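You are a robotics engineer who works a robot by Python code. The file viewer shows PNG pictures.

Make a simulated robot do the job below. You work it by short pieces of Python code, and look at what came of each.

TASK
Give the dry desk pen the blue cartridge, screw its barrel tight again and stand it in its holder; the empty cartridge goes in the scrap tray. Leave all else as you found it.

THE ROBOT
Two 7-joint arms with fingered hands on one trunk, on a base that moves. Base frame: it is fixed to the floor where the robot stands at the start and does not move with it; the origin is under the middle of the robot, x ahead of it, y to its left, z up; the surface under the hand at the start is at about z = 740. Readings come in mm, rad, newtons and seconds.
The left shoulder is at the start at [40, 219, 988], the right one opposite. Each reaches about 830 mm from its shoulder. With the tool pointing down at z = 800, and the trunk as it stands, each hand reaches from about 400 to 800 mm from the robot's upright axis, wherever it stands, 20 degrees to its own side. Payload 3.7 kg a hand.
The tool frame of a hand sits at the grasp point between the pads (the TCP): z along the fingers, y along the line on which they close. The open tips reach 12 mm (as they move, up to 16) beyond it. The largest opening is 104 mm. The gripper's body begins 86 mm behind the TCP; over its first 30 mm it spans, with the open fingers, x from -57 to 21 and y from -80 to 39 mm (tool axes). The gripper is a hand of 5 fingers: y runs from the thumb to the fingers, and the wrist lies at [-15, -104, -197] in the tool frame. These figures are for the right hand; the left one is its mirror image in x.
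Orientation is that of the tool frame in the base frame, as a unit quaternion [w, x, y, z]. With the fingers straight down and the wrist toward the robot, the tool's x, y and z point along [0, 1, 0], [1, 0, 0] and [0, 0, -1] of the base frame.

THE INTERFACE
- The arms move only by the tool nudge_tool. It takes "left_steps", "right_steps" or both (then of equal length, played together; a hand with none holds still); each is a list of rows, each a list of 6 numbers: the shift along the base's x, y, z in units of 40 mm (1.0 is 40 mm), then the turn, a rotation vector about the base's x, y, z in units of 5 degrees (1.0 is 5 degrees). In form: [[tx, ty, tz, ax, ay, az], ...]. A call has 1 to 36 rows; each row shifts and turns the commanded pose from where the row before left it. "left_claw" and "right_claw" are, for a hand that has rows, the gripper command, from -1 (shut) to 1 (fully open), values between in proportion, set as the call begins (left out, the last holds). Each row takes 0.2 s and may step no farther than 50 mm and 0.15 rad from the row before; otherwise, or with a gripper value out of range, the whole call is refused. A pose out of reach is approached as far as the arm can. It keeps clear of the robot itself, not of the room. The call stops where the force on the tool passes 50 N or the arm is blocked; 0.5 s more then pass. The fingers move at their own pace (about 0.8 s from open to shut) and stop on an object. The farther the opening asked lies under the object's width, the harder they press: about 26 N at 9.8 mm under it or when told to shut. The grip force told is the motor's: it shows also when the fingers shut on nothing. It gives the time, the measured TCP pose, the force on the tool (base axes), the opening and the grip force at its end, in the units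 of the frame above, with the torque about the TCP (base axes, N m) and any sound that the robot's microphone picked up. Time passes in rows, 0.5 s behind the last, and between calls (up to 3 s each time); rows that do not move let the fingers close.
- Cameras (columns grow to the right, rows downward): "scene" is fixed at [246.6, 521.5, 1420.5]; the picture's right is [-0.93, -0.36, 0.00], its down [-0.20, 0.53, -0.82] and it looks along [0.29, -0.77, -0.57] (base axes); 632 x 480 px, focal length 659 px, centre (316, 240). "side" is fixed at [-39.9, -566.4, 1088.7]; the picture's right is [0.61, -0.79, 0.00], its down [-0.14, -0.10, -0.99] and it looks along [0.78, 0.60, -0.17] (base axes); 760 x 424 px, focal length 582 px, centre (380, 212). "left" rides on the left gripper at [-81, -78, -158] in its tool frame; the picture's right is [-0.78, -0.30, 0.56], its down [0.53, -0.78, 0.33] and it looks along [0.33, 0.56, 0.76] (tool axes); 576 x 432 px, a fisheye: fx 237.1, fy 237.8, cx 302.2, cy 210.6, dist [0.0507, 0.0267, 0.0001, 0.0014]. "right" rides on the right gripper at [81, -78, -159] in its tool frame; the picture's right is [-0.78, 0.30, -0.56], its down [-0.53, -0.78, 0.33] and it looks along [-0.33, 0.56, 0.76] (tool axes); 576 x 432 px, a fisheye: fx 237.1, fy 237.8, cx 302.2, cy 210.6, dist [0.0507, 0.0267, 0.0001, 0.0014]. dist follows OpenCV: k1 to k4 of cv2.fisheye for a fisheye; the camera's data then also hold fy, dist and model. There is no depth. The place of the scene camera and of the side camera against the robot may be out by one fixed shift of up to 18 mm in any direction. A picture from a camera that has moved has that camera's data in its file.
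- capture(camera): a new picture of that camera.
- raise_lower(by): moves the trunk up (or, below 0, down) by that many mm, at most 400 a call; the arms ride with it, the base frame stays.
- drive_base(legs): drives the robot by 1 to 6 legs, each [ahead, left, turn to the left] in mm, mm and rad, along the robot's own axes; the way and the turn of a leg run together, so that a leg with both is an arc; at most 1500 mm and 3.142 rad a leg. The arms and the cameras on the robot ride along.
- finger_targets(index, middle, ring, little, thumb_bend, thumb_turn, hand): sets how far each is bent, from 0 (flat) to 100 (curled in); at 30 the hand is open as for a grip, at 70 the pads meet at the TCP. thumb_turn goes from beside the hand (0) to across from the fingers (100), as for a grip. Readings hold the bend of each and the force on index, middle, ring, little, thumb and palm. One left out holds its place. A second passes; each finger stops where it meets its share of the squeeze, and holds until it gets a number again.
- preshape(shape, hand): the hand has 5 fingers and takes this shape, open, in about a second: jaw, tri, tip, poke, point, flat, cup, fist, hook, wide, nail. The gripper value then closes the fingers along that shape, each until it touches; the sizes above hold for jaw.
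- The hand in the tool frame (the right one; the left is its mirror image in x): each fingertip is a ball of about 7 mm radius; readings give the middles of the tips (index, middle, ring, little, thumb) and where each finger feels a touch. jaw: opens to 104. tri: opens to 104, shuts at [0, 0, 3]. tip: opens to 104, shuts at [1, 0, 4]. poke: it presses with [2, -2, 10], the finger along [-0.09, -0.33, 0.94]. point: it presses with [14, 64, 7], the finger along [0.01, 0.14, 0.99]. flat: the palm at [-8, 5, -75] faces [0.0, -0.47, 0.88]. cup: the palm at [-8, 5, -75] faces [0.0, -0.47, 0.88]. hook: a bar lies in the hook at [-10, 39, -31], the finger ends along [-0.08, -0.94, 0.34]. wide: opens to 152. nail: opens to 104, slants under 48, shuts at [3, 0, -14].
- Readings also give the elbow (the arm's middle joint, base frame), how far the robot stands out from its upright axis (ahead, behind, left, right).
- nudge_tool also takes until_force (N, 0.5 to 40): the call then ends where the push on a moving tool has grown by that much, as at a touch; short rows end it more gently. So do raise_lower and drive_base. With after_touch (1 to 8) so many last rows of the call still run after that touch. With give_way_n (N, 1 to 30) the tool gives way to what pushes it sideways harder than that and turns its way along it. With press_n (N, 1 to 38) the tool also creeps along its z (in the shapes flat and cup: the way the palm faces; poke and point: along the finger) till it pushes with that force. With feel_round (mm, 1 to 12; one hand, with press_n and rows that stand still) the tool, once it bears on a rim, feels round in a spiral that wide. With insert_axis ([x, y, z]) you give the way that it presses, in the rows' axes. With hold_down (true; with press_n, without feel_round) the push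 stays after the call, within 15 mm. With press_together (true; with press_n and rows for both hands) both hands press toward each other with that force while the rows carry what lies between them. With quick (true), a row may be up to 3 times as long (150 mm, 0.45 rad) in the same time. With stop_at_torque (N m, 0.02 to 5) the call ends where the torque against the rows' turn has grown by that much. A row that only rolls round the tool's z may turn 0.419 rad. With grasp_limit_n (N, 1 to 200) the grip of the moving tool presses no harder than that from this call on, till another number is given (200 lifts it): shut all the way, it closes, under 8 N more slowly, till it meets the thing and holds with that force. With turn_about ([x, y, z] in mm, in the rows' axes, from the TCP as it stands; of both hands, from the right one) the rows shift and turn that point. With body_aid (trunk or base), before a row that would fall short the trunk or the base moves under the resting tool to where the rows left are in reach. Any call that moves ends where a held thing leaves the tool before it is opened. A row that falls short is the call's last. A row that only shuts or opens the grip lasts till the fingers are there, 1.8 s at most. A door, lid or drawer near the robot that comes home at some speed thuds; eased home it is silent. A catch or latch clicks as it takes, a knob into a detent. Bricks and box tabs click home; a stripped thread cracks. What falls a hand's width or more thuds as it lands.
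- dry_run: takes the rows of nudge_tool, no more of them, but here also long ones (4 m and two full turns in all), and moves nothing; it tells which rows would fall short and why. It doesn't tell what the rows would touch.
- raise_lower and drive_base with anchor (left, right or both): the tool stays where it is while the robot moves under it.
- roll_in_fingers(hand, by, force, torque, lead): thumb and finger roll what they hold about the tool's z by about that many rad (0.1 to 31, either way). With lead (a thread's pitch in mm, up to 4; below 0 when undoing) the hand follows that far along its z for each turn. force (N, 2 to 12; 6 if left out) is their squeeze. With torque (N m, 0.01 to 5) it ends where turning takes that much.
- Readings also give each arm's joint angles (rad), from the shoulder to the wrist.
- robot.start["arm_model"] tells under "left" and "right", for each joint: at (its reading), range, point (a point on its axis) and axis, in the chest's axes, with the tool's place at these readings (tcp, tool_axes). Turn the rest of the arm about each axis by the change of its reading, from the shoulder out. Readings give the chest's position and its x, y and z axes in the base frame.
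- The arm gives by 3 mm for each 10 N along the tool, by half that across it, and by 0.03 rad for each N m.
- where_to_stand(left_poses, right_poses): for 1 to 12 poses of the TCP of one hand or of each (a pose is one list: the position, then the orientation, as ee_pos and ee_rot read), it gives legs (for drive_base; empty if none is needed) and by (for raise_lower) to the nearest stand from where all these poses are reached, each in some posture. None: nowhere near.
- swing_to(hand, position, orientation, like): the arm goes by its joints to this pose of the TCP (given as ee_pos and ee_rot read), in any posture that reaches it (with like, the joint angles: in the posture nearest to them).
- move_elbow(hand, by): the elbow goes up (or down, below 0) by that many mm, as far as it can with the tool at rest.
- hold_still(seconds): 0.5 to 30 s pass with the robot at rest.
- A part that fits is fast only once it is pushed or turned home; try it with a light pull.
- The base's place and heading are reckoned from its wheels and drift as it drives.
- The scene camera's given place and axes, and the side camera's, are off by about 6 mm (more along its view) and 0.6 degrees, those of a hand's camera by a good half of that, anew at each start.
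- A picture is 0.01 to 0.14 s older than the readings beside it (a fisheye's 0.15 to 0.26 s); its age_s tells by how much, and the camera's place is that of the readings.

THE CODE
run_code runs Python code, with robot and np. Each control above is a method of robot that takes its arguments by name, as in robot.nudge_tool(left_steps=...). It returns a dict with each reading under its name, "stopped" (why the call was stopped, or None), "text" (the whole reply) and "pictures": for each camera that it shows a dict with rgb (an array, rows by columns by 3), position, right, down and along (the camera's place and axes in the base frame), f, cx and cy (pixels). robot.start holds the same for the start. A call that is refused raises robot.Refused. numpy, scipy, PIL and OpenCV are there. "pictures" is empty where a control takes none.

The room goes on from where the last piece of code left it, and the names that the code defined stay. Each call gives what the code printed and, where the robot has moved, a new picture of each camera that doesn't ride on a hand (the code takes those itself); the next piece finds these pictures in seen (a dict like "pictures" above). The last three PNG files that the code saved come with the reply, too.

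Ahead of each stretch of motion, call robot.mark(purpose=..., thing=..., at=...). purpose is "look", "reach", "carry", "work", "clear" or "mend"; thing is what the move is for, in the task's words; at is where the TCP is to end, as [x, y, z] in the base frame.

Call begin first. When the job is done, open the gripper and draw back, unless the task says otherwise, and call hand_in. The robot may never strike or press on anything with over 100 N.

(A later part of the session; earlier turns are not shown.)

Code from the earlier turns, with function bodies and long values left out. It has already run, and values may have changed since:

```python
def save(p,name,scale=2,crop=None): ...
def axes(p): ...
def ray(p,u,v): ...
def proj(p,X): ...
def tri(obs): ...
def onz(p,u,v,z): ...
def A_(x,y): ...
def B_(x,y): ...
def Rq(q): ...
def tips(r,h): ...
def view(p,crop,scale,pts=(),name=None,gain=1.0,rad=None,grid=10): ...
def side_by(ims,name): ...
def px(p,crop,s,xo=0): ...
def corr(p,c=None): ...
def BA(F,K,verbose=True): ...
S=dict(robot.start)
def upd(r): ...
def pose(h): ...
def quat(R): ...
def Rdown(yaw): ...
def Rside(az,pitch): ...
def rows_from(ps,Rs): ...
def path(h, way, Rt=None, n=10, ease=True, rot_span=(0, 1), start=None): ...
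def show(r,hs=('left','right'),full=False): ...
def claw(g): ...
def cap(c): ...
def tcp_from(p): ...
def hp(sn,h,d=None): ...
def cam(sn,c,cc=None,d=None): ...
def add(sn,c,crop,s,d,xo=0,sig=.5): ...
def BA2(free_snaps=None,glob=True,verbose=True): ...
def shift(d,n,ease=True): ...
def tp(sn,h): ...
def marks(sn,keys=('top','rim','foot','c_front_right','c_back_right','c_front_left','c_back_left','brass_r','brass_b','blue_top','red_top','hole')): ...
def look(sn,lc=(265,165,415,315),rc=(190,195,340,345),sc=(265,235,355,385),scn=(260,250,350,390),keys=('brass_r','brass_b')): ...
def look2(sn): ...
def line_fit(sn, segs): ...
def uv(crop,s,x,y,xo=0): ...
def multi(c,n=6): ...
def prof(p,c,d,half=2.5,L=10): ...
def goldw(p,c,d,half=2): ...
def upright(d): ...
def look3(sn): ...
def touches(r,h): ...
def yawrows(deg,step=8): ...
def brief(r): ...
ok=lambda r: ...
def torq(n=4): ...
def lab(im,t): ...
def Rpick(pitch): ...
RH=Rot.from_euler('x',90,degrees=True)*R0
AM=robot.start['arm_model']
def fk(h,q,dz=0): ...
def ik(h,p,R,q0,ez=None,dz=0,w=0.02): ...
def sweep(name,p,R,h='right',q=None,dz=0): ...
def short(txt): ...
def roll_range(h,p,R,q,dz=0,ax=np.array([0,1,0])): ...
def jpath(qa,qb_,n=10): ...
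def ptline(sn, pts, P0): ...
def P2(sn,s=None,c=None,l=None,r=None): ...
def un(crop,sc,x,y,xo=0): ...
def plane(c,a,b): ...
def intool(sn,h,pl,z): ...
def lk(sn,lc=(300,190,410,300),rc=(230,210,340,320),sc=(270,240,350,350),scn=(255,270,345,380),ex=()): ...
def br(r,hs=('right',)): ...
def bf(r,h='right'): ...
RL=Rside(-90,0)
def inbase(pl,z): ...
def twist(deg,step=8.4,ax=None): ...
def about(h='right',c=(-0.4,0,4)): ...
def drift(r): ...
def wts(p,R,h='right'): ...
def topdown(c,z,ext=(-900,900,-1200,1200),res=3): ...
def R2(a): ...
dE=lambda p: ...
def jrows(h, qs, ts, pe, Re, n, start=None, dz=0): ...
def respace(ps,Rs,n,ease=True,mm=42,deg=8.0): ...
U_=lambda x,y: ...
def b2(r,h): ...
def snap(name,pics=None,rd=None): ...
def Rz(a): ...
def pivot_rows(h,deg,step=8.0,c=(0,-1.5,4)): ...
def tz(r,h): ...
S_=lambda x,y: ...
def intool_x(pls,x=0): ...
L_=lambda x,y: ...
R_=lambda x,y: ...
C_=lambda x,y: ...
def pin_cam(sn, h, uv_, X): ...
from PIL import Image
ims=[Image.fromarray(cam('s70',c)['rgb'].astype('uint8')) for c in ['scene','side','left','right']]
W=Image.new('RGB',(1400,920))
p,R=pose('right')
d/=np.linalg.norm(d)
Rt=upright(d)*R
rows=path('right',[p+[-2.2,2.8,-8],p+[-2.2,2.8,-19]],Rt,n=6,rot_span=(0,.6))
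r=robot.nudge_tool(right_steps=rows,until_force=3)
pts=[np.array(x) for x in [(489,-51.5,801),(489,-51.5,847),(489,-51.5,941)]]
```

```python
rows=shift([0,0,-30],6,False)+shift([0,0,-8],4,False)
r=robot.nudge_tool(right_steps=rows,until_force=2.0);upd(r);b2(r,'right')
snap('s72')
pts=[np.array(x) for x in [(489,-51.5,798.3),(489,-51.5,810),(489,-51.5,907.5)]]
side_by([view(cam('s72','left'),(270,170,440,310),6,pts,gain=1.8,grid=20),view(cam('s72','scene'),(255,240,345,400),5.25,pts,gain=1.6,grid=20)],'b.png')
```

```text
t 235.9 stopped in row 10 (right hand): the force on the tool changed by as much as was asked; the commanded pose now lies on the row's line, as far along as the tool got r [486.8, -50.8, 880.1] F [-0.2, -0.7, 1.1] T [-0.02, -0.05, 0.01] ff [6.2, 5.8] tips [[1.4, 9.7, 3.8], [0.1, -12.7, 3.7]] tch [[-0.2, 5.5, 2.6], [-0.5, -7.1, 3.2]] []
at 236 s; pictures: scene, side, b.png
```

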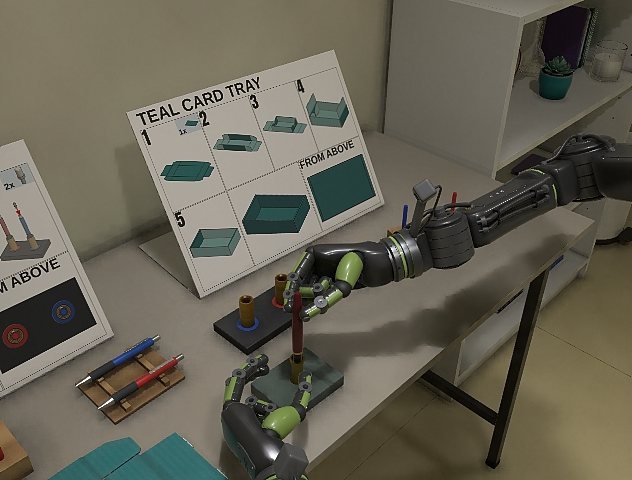

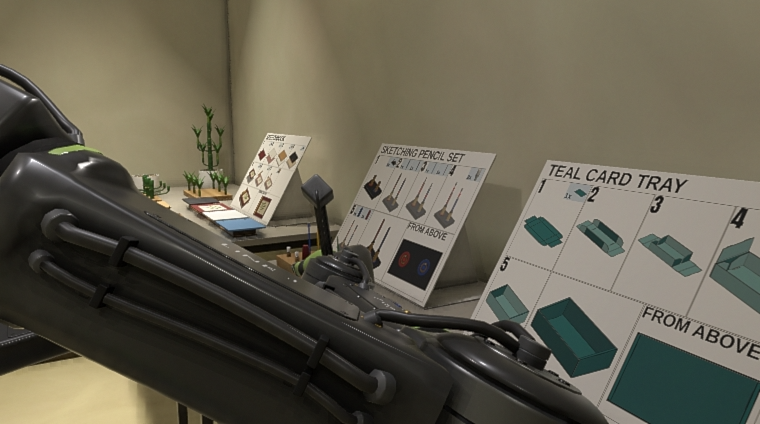

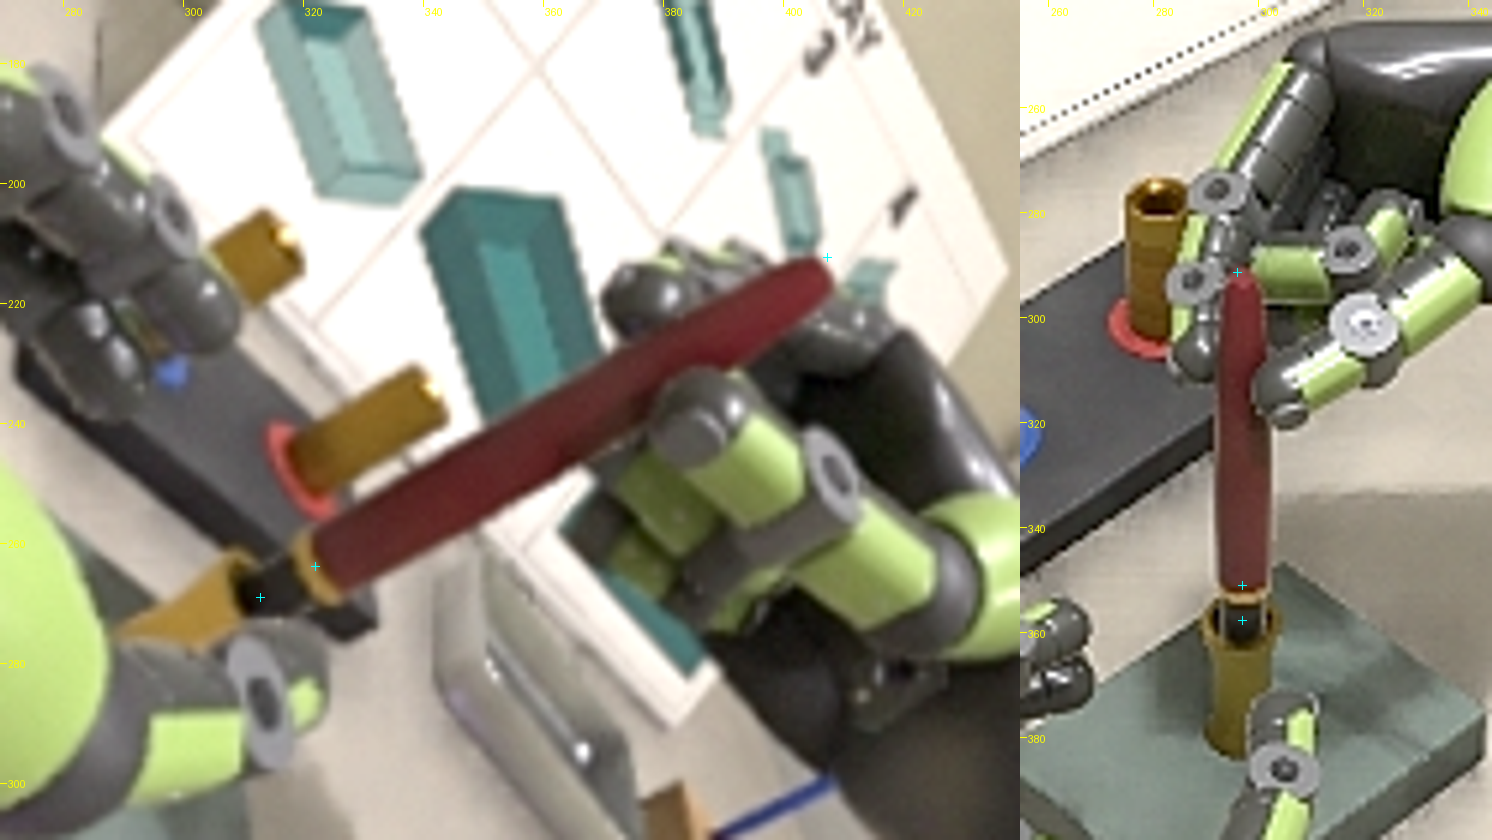

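```python
p,R=pose('right')
ax=p+R.apply([0.7,-1.5,2.0]);print('pen axis in right readings',ax, 'tool z',R.apply([0,0,1]).round(3),'tool y',R.apply([0,1,0]).round(3))
q0=np.array(S['right_joint angles']);print(q0,S['right_elbow'],np.round(AM['right']['range'],2).tolist())
q=q0
for z,yaw in [(850,0),(871,0),(871,5),(871,10),(871,15),(871,20),(871,30),(871,-10)]:
    Rr=Rz(yaw)*RH;pp=np.array([ax[0],ax[1],z])-Rr.apply([0,-1,3])
    q,e,el=ik('right',pp,Rr,q);print(z,yaw,q.round(2),round(e,1),el.round(0))
q=np.array(S['left_joint angles']);print(q,np.round(AM['left']['range'],2).tolist())
for z,yaw in [(816,0),(816,-5),(816,-10),(816,-15),(816,-20),(816,10)]:
    Rr=Rz(yaw)*RL;pp=np.array([ax[0],ax[1],z])-Rr.apply([0,-1,3])
    q,e,el=ik('left',pp,Rr,q);print(z,yaw,q.round(2),round(e,1),el.round(0))
```

```text
pen axis in right readings [485.74698597 -48.43997384 880.34786684] tool z [ 0.193  0.957 -0.218] tool y [ 0.98  -0.198 -0.   ]
[ 0.771  0.951 -1.164  2.077 -0.066 -0.351  2.594] [179.8, -464.6, 926.8] [[-1.15, 2.97], [-0.4, 2.57], [-2.57, 2.57], [0.03, 2.51], [-2.86, 2.86], [-2.01, 2.01], [-3.0, 3.0]]
850 0 [ 0.56  0.83 -0.99  1.77 -0.03  0.19  2.51] 0.0 [ 164. -440.  879.]
871 0 [ 0.61  0.86 -1.01  1.82 -0.02  0.15  2.55] 0.0 [ 168. -447.  891.]
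871 5 [ 0.7   0.87 -1.09  1.75 -0.06  0.27  2.63] 0.0 [ 182. -447.  904.]
871 10 [ 0.78  0.86 -1.16  1.67 -0.09  0.39  2.69] 0.0 [ 196. -445.  914.]
871 15 [ 0.85  0.84 -1.22  1.59 -0.12  0.52  2.74] 0.0 [ 209. -440.  921.]
871 20 [ 0.91  0.81 -1.26  1.5  -0.14  0.64  2.78] 0.0 [ 222. -433.  926.]
871 30 [ 1.    0.72 -1.32  1.3  -0.18  0.9   2.83] 0.0 [ 248. -411.  932.]
871 -10 [ 0.39  0.79 -0.8   1.94 -0.04 -0.08  2.43] 0.0 [ 137. -431.  854.]
[ 0.192  0.319 -0.407  1.705  1.627 -0.515  0.363] [[-1.15, 2.97], [-0.4, 2.57], [-2.57, 2.57], [0.03, 2.51], [-2.86, 2.86], [-2.01, 2.01], [-3.0, 3.0]]
816 0 [ 0.23  0.24 -0.49  1.67  1.5  -0.45  0.43] 0.0 [125. 289. 767.]
816 -5 [ 0.28  0.25 -0.49  1.61  1.65 -0.54  0.32] 0.0 [140. 292. 772.]
816 -10 [ 0.33  0.27 -0.5   1.54  1.77 -0.63  0.23] 0.0 [156. 296. 779.]
816 -15 [ 0.4   0.27 -0.52  1.46  1.87 -0.72  0.17] 0.0 [173. 298. 787.]
816 -20 [ 0.46  0.28 -0.55  1.37  1.96 -0.81  0.1 ] 0.0 [191. 298. 797.]
816 10 [ 0.07  0.06 -0.35  1.77  1.11 -0.44  0.59] 0.0 [ 80. 235. 750.]
at 236 s; pictures: none, as the robot has not moved
```

```python
robot.mark(purpose='reach',thing='desk pen barrel (side grip)',at=[486.7,-51.5,850])
rows=[[0]*6]+path('right',[np.array([483.5,-66,874]),np.array([486.7,-84,850])],RH,n=6)
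r=robot.nudge_tool(right_steps=rows,right_claw=claw(34));upd(r);b2(r,'right')
r=robot.preshape(shape='tri',hand='right');upd(r);br(r)
print(S['right_joint angles'],S['right_elbow'])
lk('s73',lc=(280,190,420,310),rc=(200,180,340,330),ex=[np.array(x) for x in [(489,-51.5,798.3),(489,-51.5,810),(489,-51.5,907.5)]])
```

```text
t 238.5  r [486.6, -84.5, 848.0] F [-0.1, 1.1, 0.2] T [-0.02, 0.02, -0.01] ff [0.0, 0.0] tips [[0.1, 23.7, 3.1], [0.3, -24.5, 2.5]] tch [] []
t 239.4 
   r [486.6, -84.3, 847.9] F [0.7, -0.4, 0.0] T [0.01, -0.03, 0.0] ff [0.1, 0.0, 0.1] tips [[8.7, 55.1, 4.2], [-8.8, 54.5, 5.0], [0.3, -60.2, 1.9]] tch []
[0.51, 0.895, -0.92, 1.772, -0.11, 0.257, 2.604] [150.3, -451.9, 886.5]
at 239 s; pictures: scene, side, c.png
```

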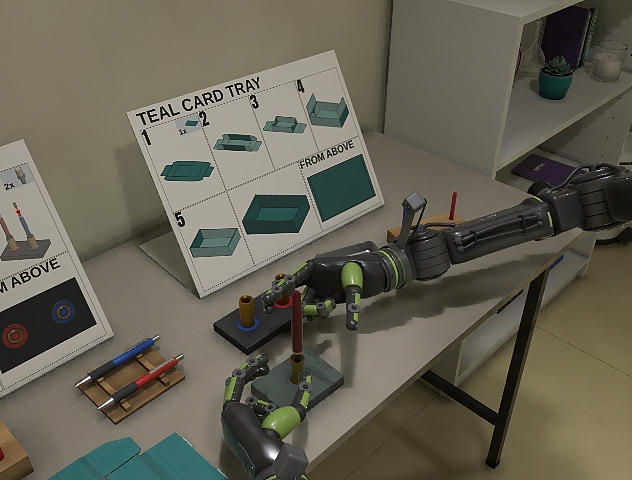

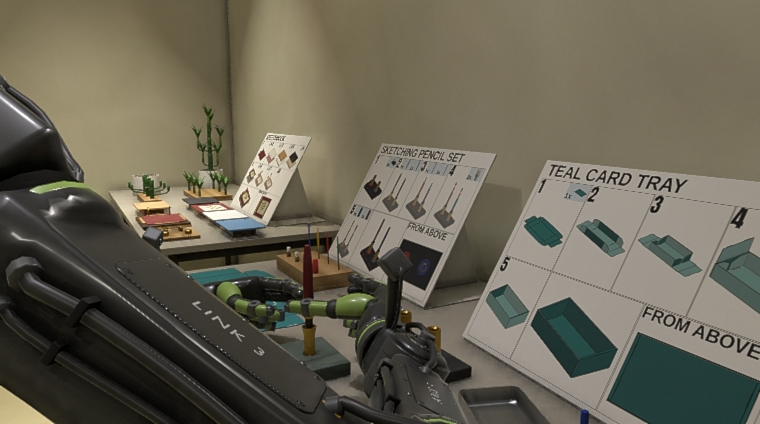

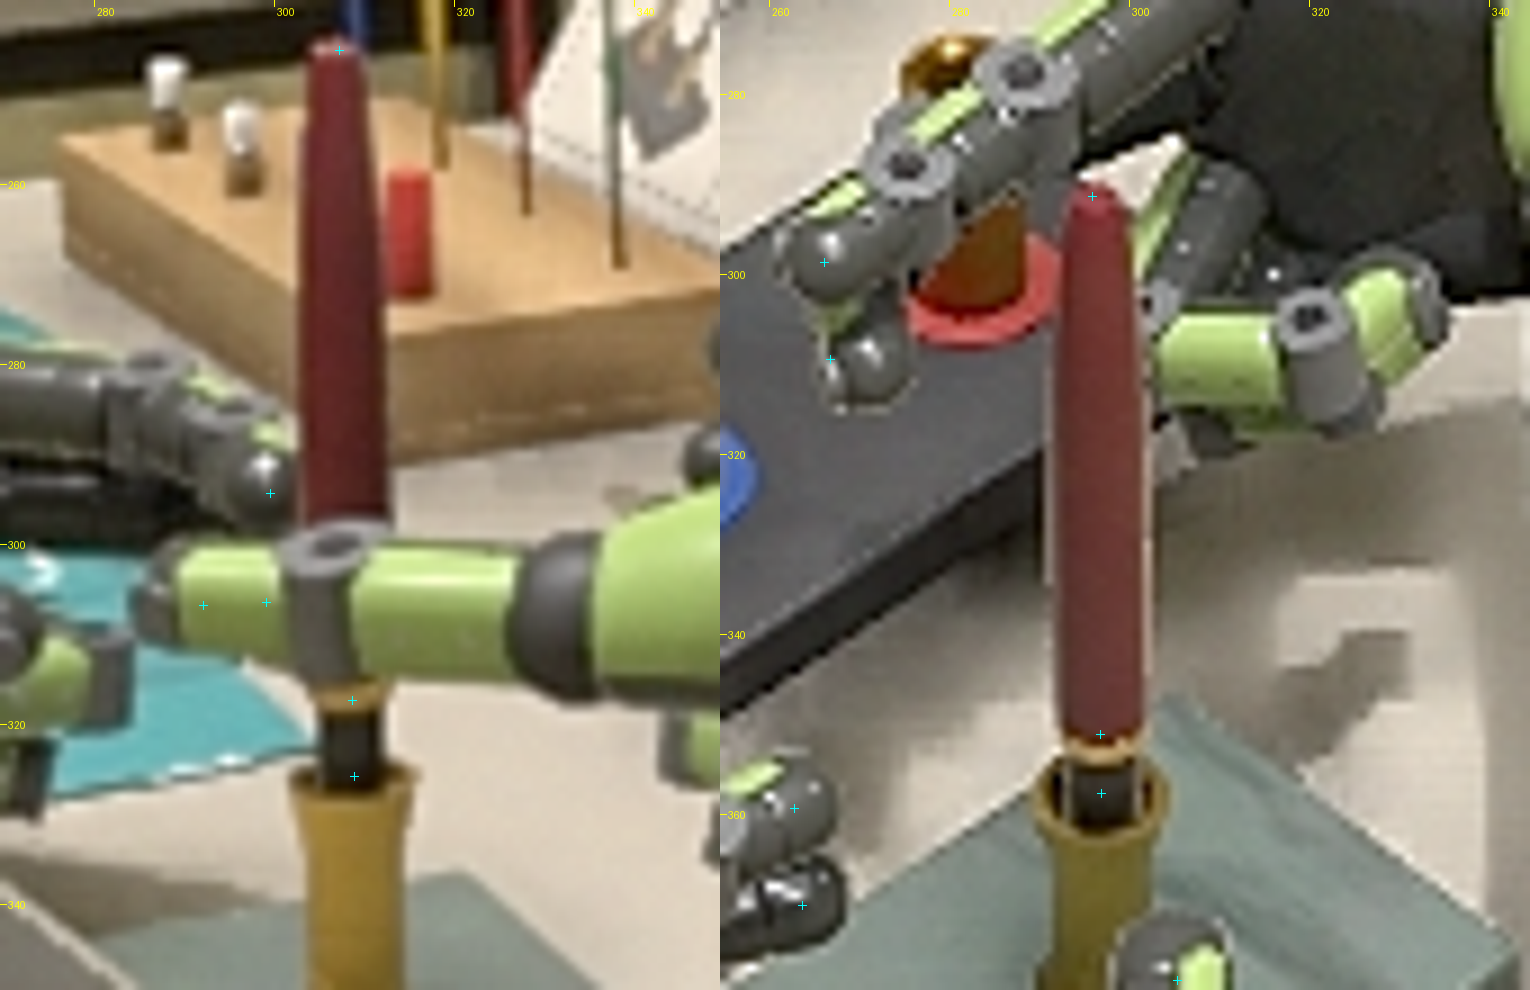

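View b.png

```text
The path b.png is not an absolute path, it should start with `/`. Maybe you meant /b.png?
```

```python
import os;print(os.getcwd())
Image.open('b.png').save('b2.png')
```

```text
/workdir/runs/start0
at 239 s; pictures: none, as the robot has not moved
```

View /workdir/runs/start0/b.png

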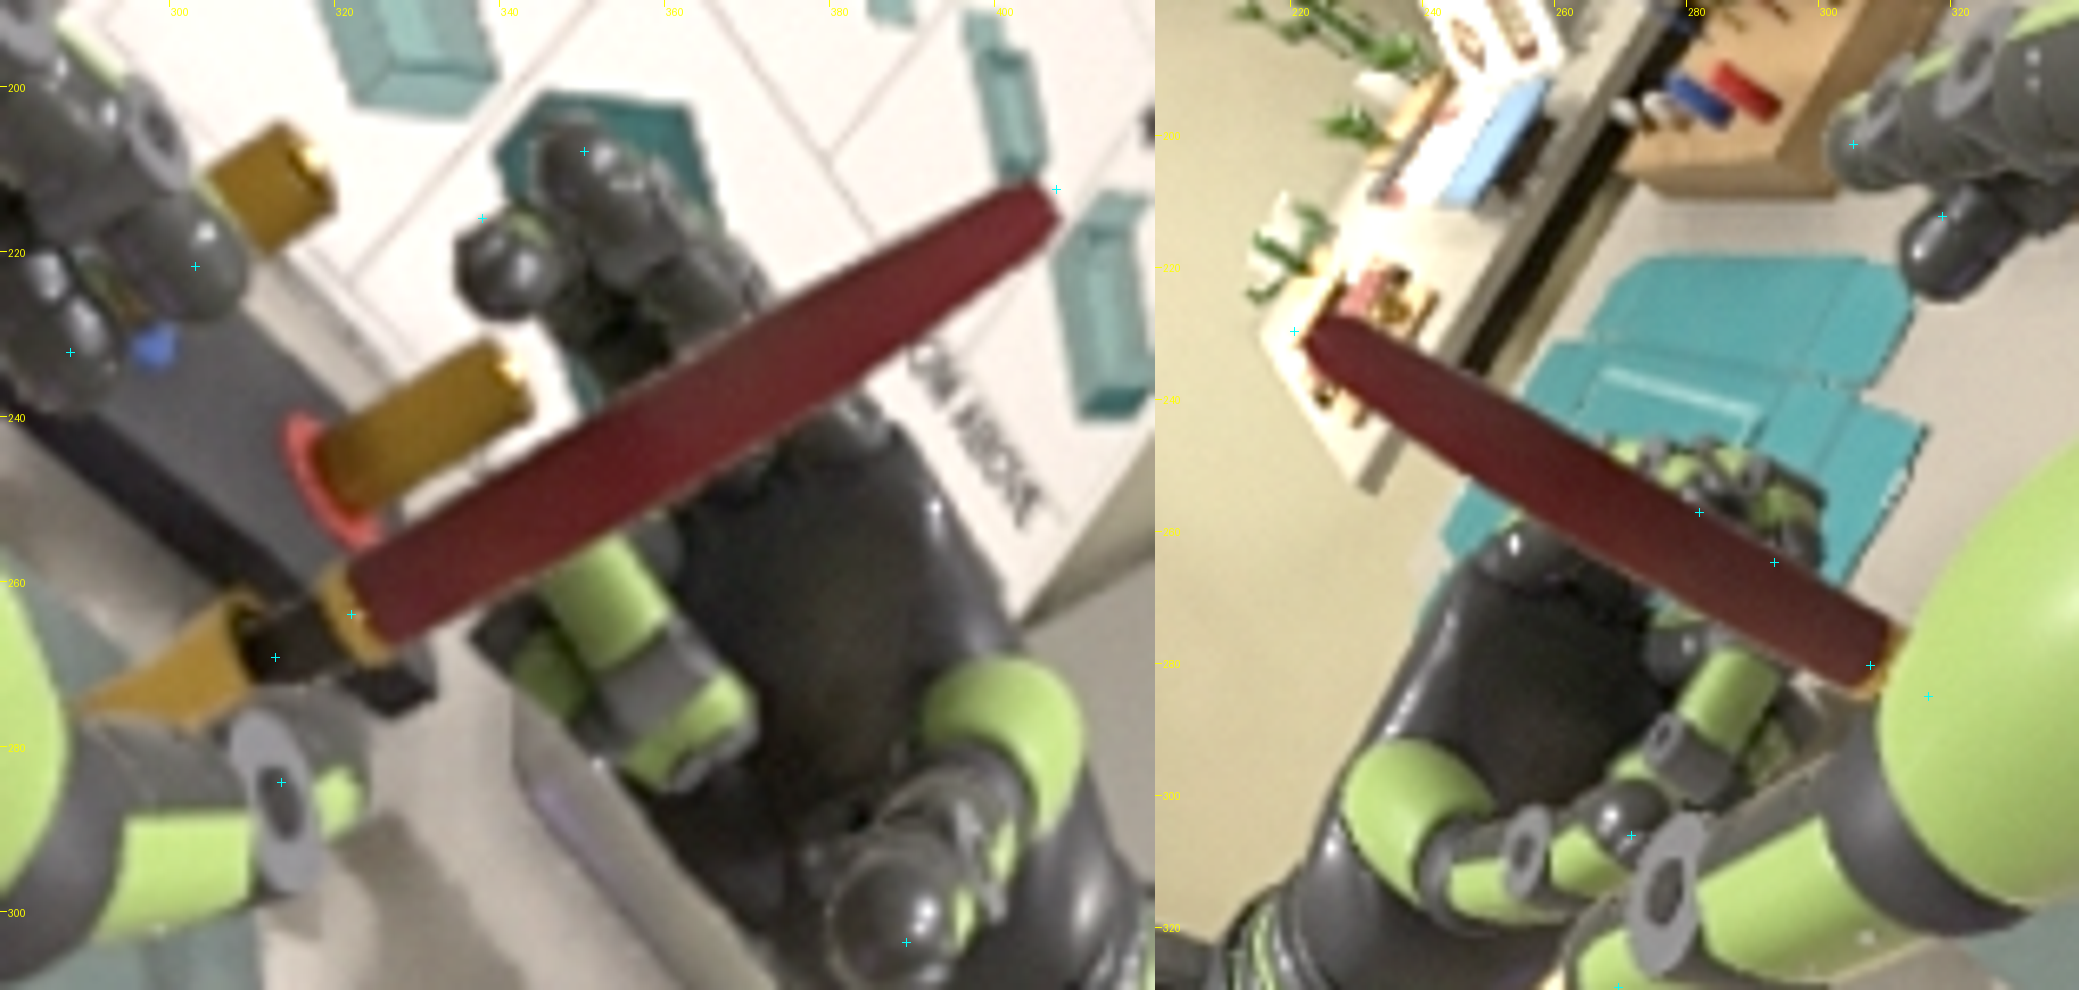

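```python
r=robot.nudge_tool(right_steps=shift([0.6,32.3,2],6),right_claw=claw(24));upd(r);br(r)
r=robot.nudge_tool(right_steps=[[0]*6]*2,right_claw=-1,grasp_limit_n=7);upd(r);br(r)
if r['right_finger_force']<5:
    r=robot.nudge_tool(right_steps=[[0]*6]*3);upd(r);br(r)
print(r['right_finger_gap'],r['right_finger_force'])
lk('s74',lc=(280,190,420,310),rc=(180,180,340,330),ex=[np.array(x) for x in [(489,-51.5,798.3),(489,-51.5,810),(489,-51.5,907.5)]])
```

```text
t 243.2 
   r [487.0, -52.5, 851.9] F [0.0, -0.7, -0.2] T [-0.04, 0.0, -0.01] ff [0.0, 0.0, 0.0] tips [[8.7, 19.6, 4.4], [-9.6, 19.1, 2.4], [-0.6, -18.8, 2.6]] tch []
t 244.5 
   r [486.9, -52.8, 851.8] F [-0.06, -0.05, -0.01] T [-0.02, -0.03, 0.0] ff [3.7, 3.2, 7.0] tips [[8.5, 10.8, 3.7], [-8.0, 12.0, 4.2], [-0.1, -13.1, 3.2]] tch [[8.7, 6.3, 4.0], [-9.2, 6.2, 3.8], [-0.6, -7.4, 3.0]]
9.5 7.4
at 245 s; pictures: scene, side, c.png
```

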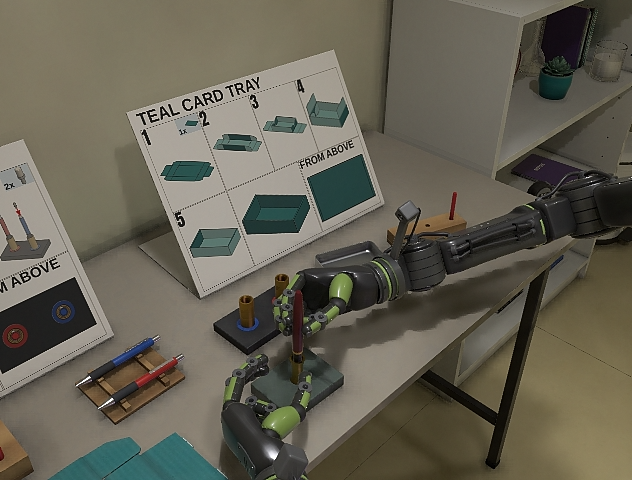

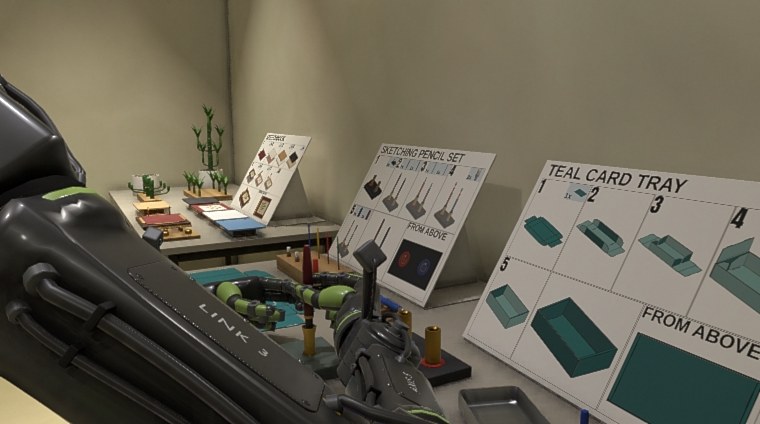

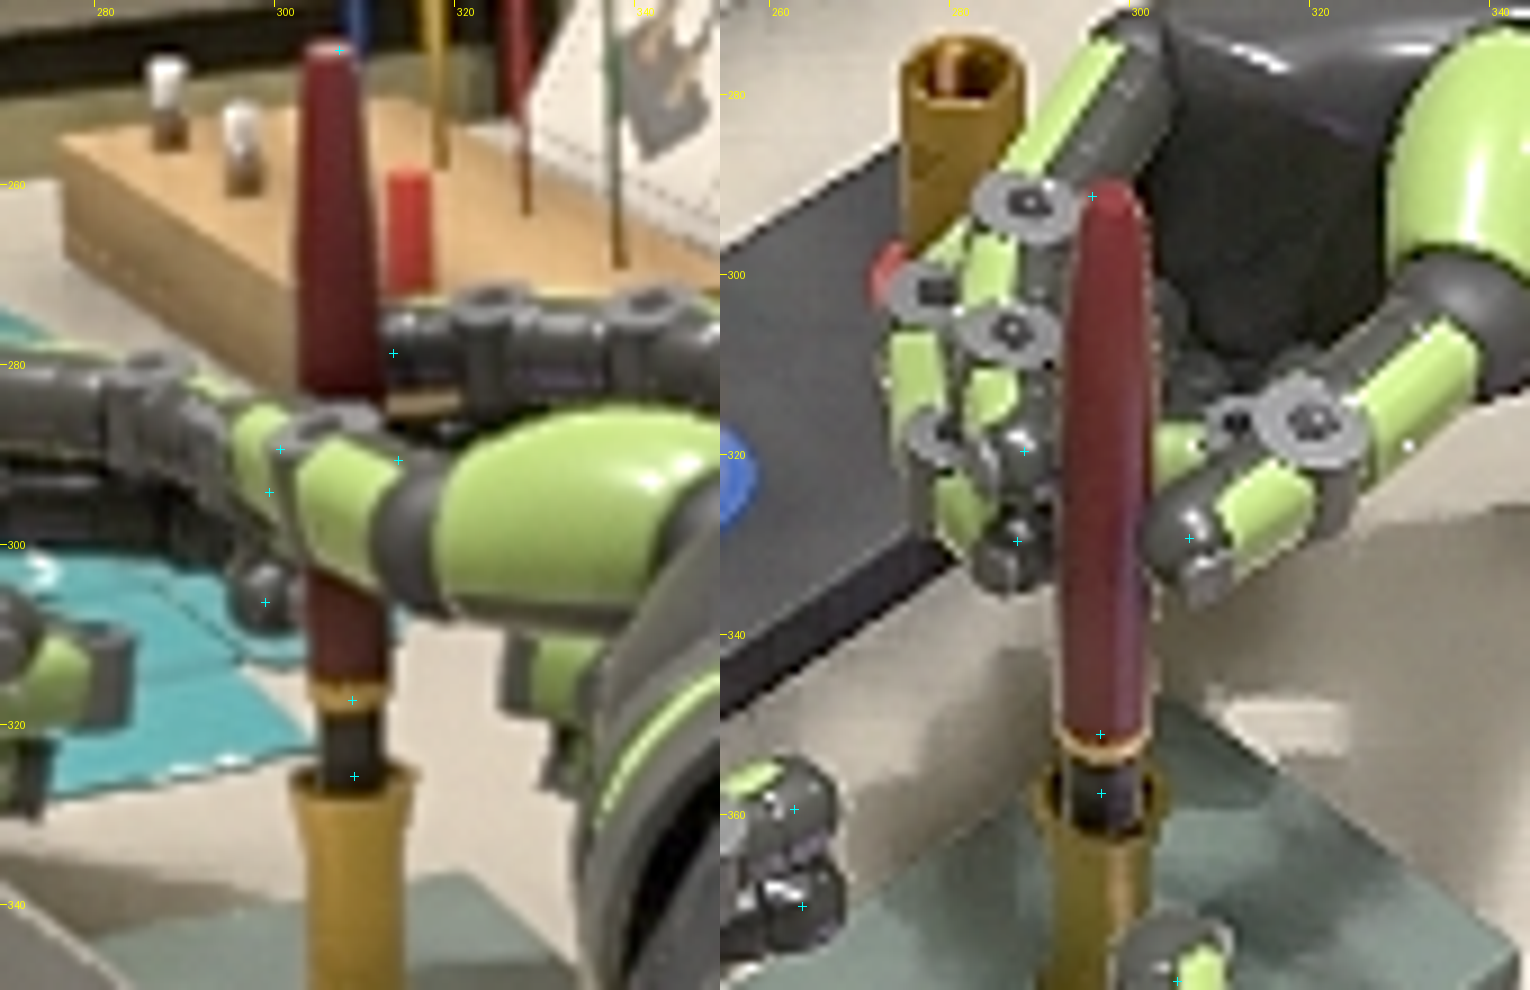

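```python
r=robot.capture(camera='scene');print(r.keys());print(r['text'][:600])
```

```text
dict_keys(['stopped', 'text', 'taken', 'pictures'])
taken
at 245 s; pictures: none, as the robot has not moved
```

```python
robot.mark(purpose='reach',thing='desk pen section (to hold it against the twist)',at=[487.4,-46.3,817.5])
rr=shift([0,0,22],6)+[[0]*6]*3
ll=[[0]*6]*2+shift([0.2,-45.2,0.8],7)
r=robot.nudge_tool(right_steps=rr,left_steps=ll,left_claw=claw(24));upd(r);br(r,('right','left'))
lk('s75',lc=(270,190,400,310),rc=(220,200,340,320),sc=(275,265,345,345),scn=(265,300,335,385),ex=[np.array(x) for x in [(489,-51.5,798.3),(489,-51.5,832),(489,-51.5,805)]])
Image.open('b.png').save('b2.png')
```

```text
t 246.8 
   r [486.6, -51.5, 873.9] F [0.6, -0.3, 0.9] T [-0.01, -0.01, -0.01] ff [4.0, 3.4, 7.5] tips [[8.5, 10.8, 3.7], [-8.9, 12.2, 4.0], [-0.1, -13.1, 3.2]] tch [[9.1, 6.0, 3.7], [-9.2, 5.6, 3.8], [0.2, -7.7, 2.8]]
   l [488.9, -47.0, 817.6] F [0.2, -0.8, 0.4] T [0.02, 0.03, 0.02] ff [0.1, 0.1, 0.1] tips [[-8.8, 18.7, 4.5], [9.4, 19.3, 3.8], [1.0, -19.0, 2.6]] tch []
at 247 s; pictures: scene, side, c.png
```

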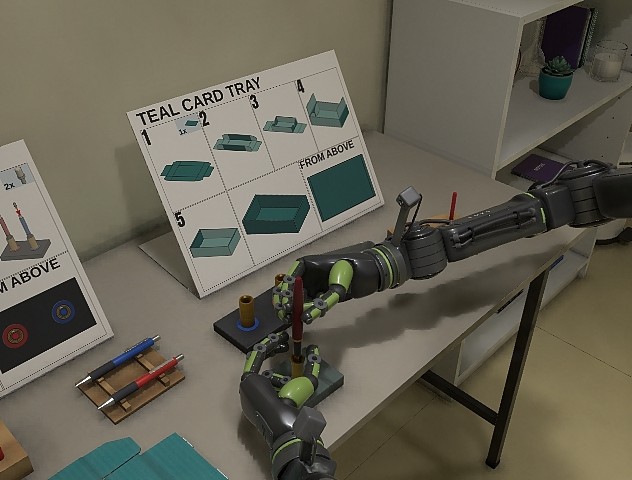

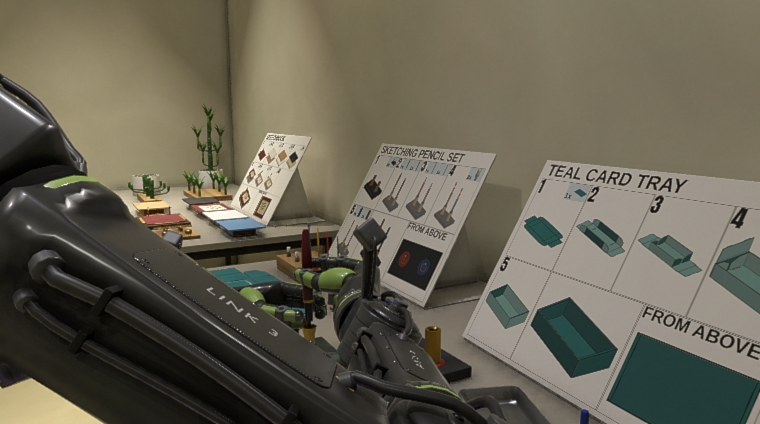

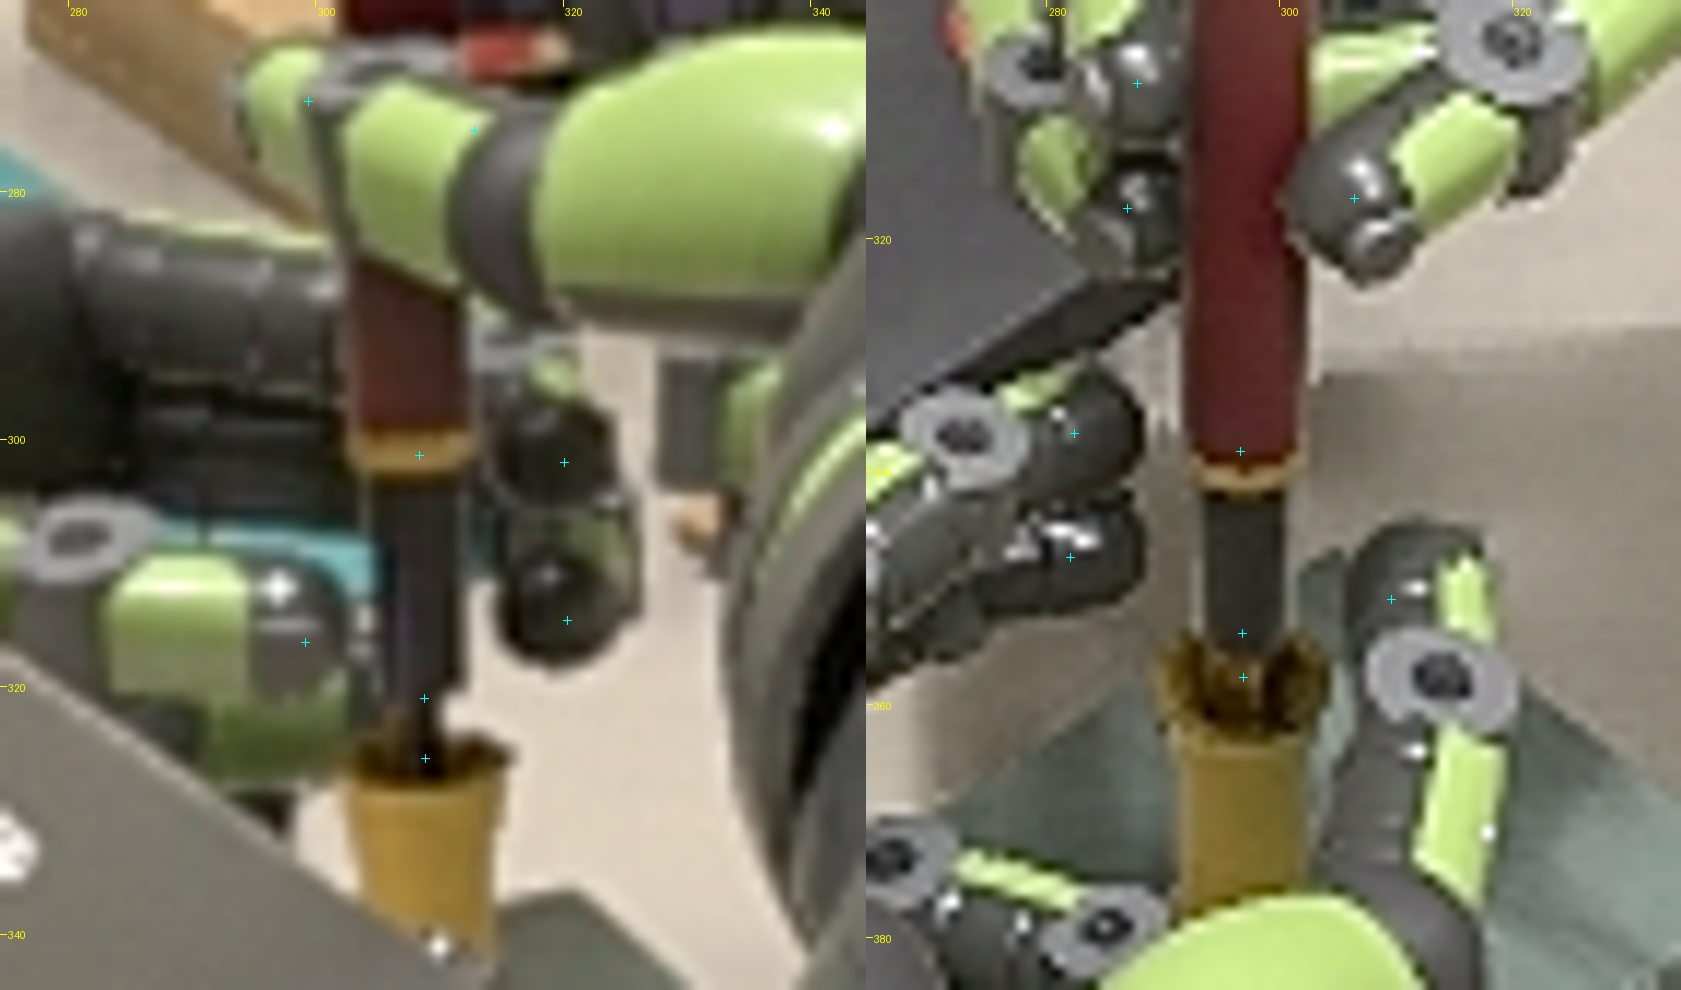

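View /workdir/runs/start0/b.png

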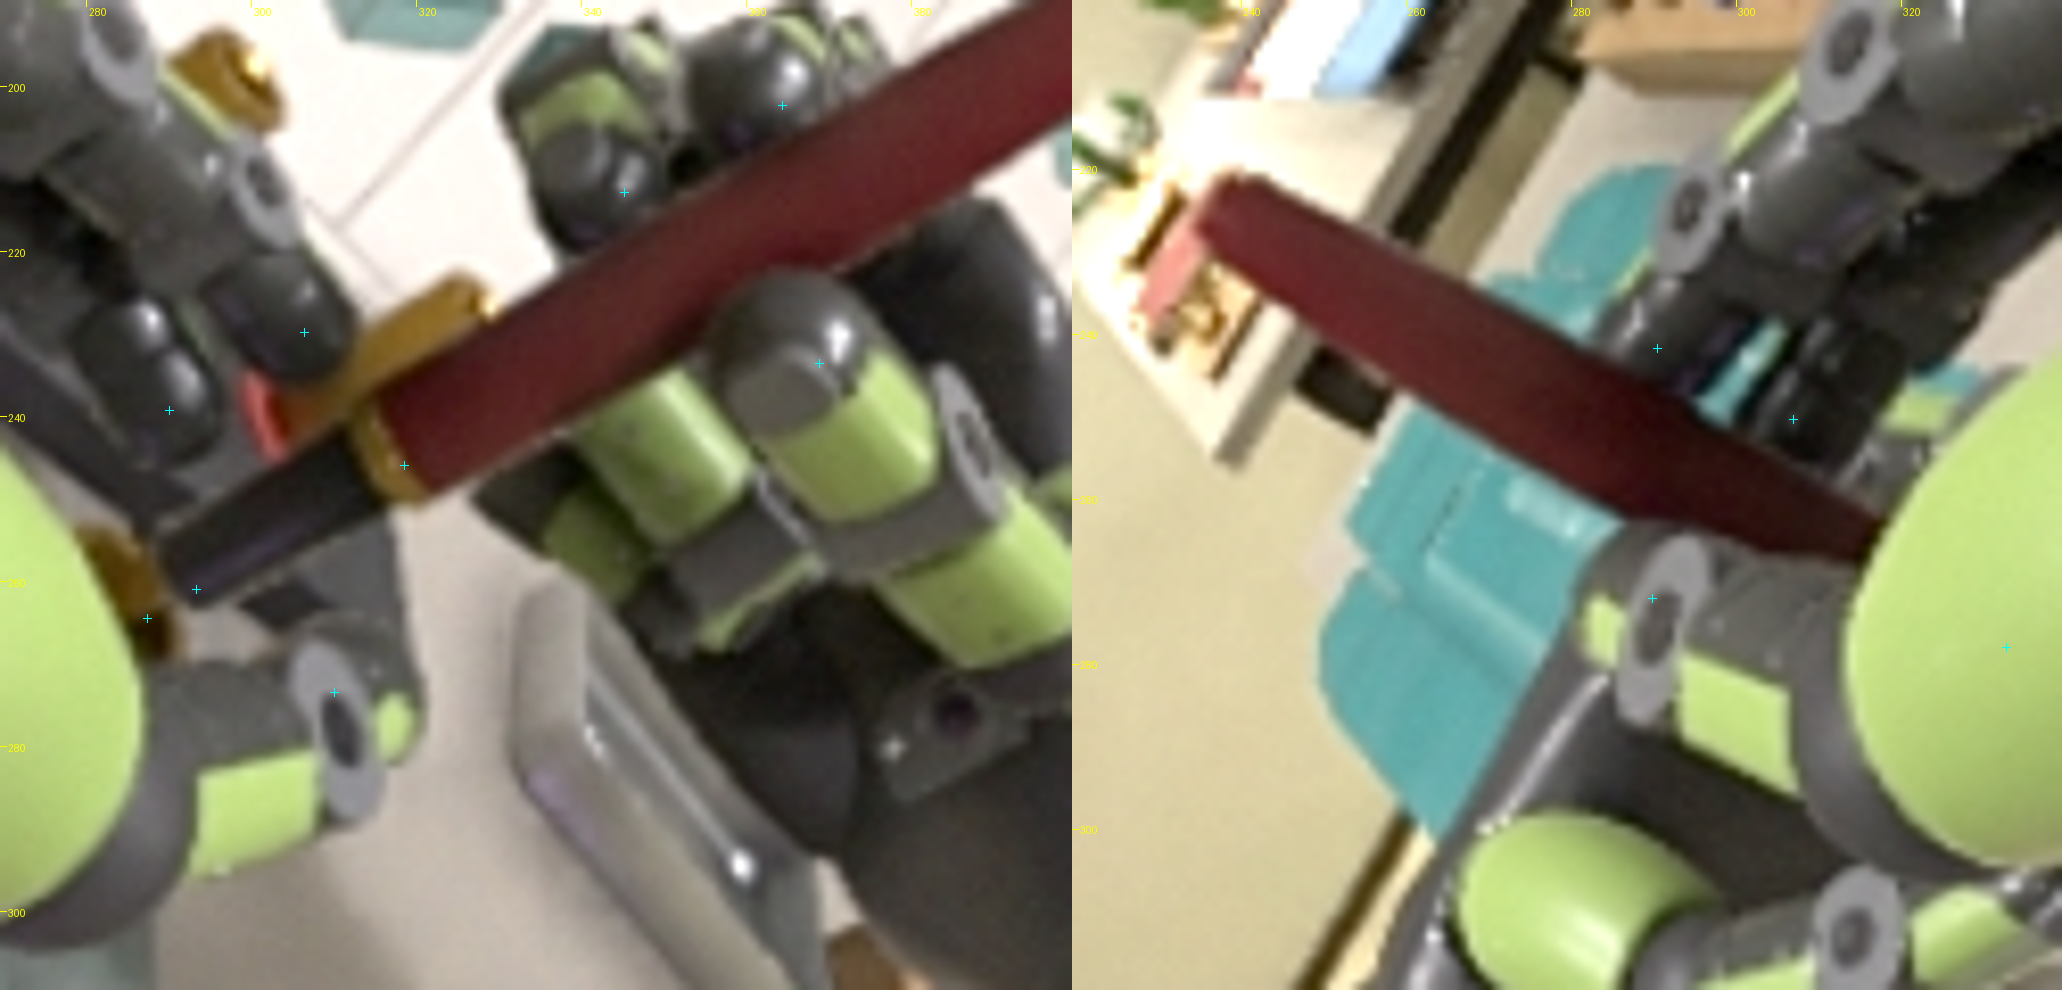

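```python
r=robot.nudge_tool(left_steps=[[0]*6]*2,left_claw=-1,grasp_limit_n=7);upd(r);br(r,('right','left'))
if r['left_finger_force']<5:
    r=robot.nudge_tool(left_steps=[[0]*6]*3);upd(r);br(r,('right','left'))
lk('s76',lc=(270,190,400,310),rc=(220,200,340,320),sc=(275,265,345,345),scn=(265,300,335,385),ex=[np.array(x) for x in [(489,-51.5,798.3),(489,-51.5,832),(489,-51.5,805)]])
```

```text
t 248.3 
   r [486.4, -51.5, 874.0] F [-0.28, 0.05, -0.22] T [0.0, 0.02, -0.05] ff [3.8, 3.3, 7.6] tips [[8.5, 10.8, 3.7], [-9.2, 11.5, 4.2], [-0.1, -13.1, 3.2]] tch [[9.0, 6.7, 3.5], [-8.7, 5.5, 3.9], [0.1, -8.2, 3.2]]
   l [489.0, -47.1, 817.5] F [0.07, -0.04, -0.01] T [-0.01, 0.03, -0.02] ff [5.2, 2.5, 7.2] tips [[-10.4, 7.7, 5.5], [8.0, 9.5, 2.9], [-1.3, -12.1, 3.4]] tch [[-9.5, 4.1, 3.0], [8.3, 4.5, 3.1], [-1.1, -7.2, 2.9]]
at 248 s; pictures: scene, side, c.png
```

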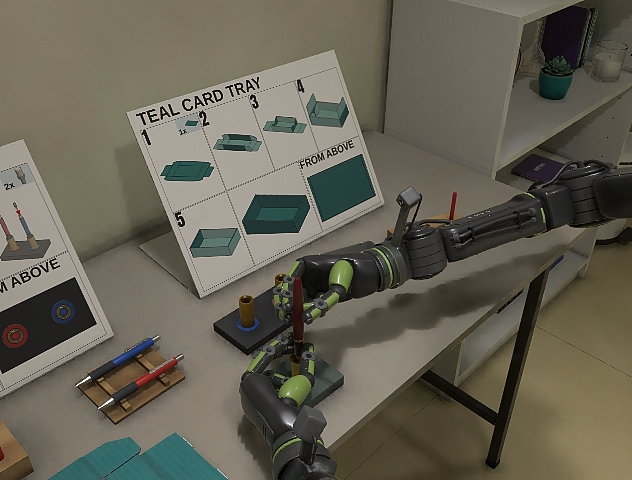

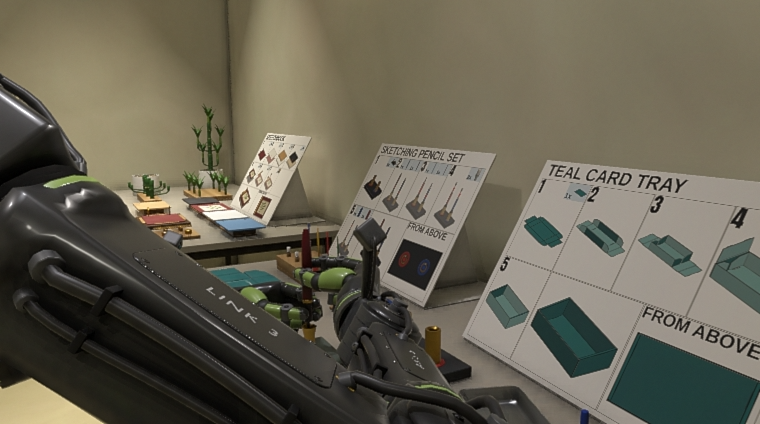

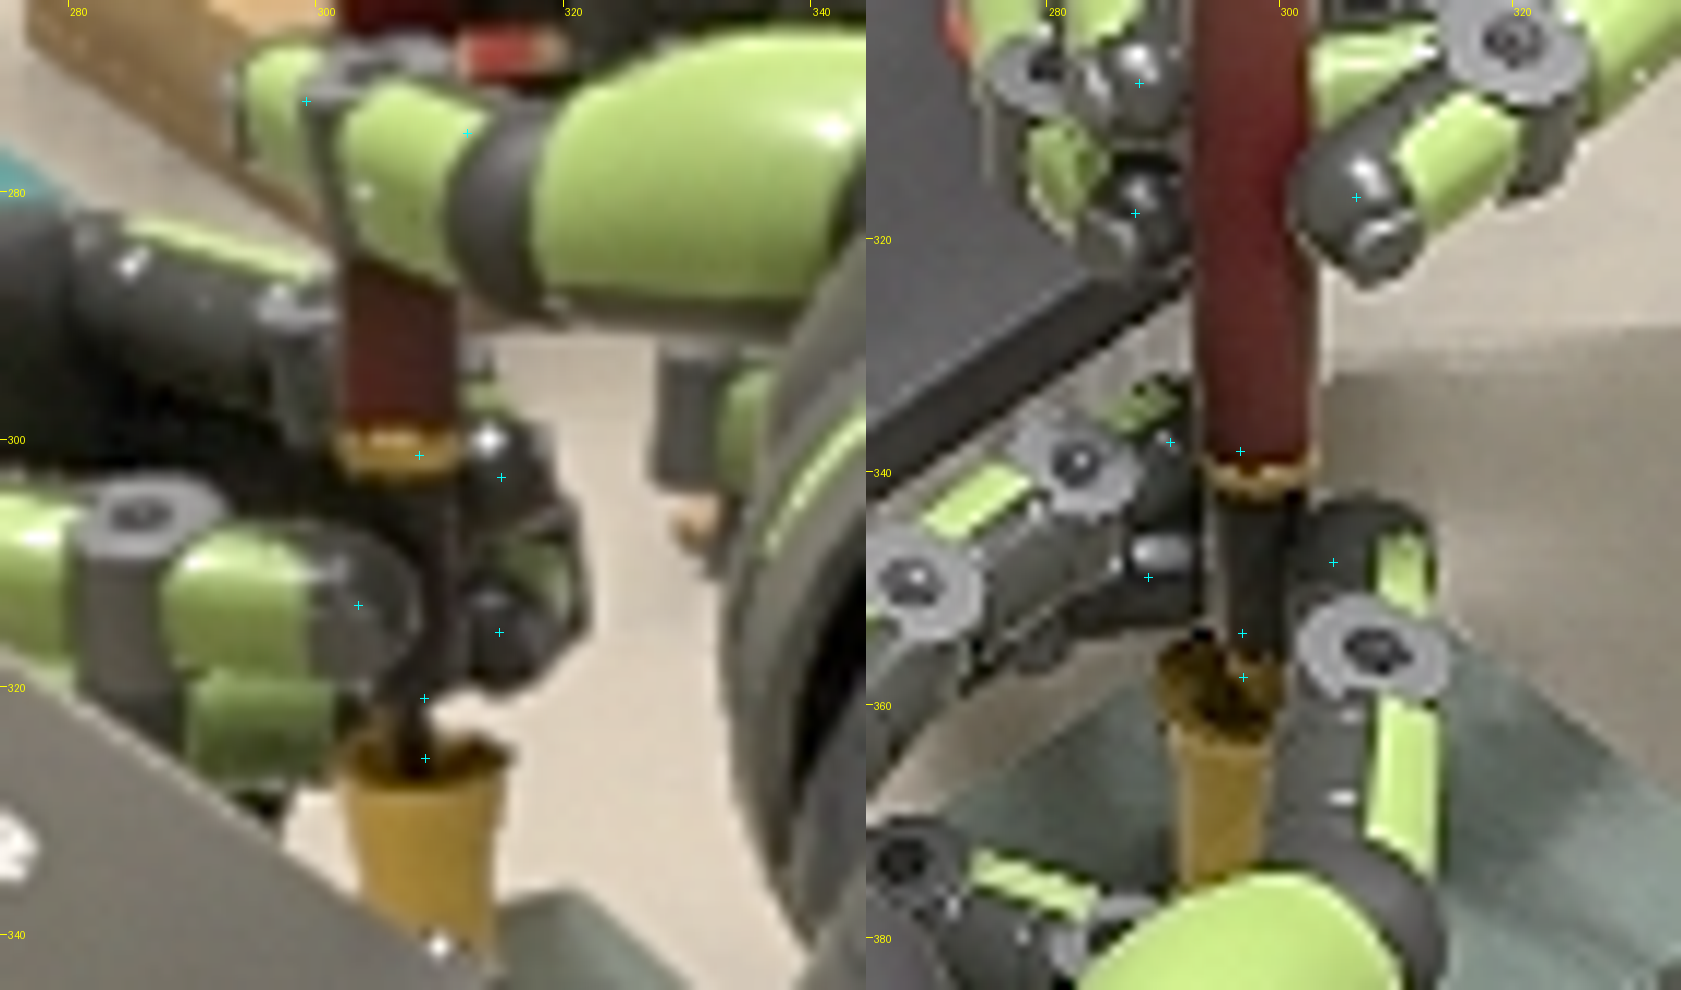

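```python
r=robot.nudge_tool(left_steps=[[0]*6]+shift([1.2,0.8,-1.0],2,False),left_claw=claw(15));upd(r);br(r,('right','left'))
r=robot.nudge_tool(left_steps=[[0]*6]*2,left_claw=-1,grasp_limit_n=7);upd(r);br(r,('right','left'))
if r['left_finger_force']<5:
    r=robot.nudge_tool(left_steps=[[0]*6]*3);upd(r);br(r,('right','left'))
lk('s77',lc=(270,190,400,310),rc=(220,200,340,320),sc=(275,265,345,345),scn=(265,300,335,385),ex=[np.array(x) for x in [(489,-51.5,798.3),(489,-51.5,832),(489,-51.5,805)]])
```

```text
t 249.9 
   r [486.6, -51.5, 873.9] F [0.0, -0.5, -0.1] T [0.01, 0.01, -0.04] ff [4.0, 3.6, 7.4] tips [[8.5, 10.8, 3.7], [-9.2, 11.5, 4.2], [-0.1, -13.1, 3.2]] tch [[8.9, 5.2, 4.0], [-8.2, 5.1, 4.1], [-0.1, -7.8, 2.4]]
   l [487.5, -46.9, 817.0] F [0.2, 0.1, -0.6] T [0.0, 0.0, 0.01] ff [0.0, 0.0, 0.0] tips [[-8.8, 14.8, 4.0], [7.8, 13.7, 2.8], [-0.5, -16.8, 2.6]] tch []
t 251.0 
   r [486.7, -51.6, 873.9] F [0.2, 0.02, -0.39] T [0.01, -0.03, 0.01] ff [3.7, 3.9, 7.3] tips [[9.2, 10.3, 3.8], [-9.4, 11.2, 4.1], [-0.1, -13.1, 3.2]] tch [[9.0, 4.9, 3.8], [-9.3, 5.2, 3.8], [-0.1, -7.8, 2.6]]
   l [487.6, -47.0, 817.0] F [-0.37, -0.23, -0.08] T [-0.03, 0.01, 0.03] ff [3.9, 3.6, 7.6] tips [[-8.5, 9.4, 5.7], [8.7, 10.0, 3.9], [0.6, -10.6, 2.7]] tch [[-8.9, 4.4, 4.3], [9.1, 5.2, 3.7], [-0.3, -7.5, 2.4]]
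at 251 s; pictures: scene, side, c.png
```

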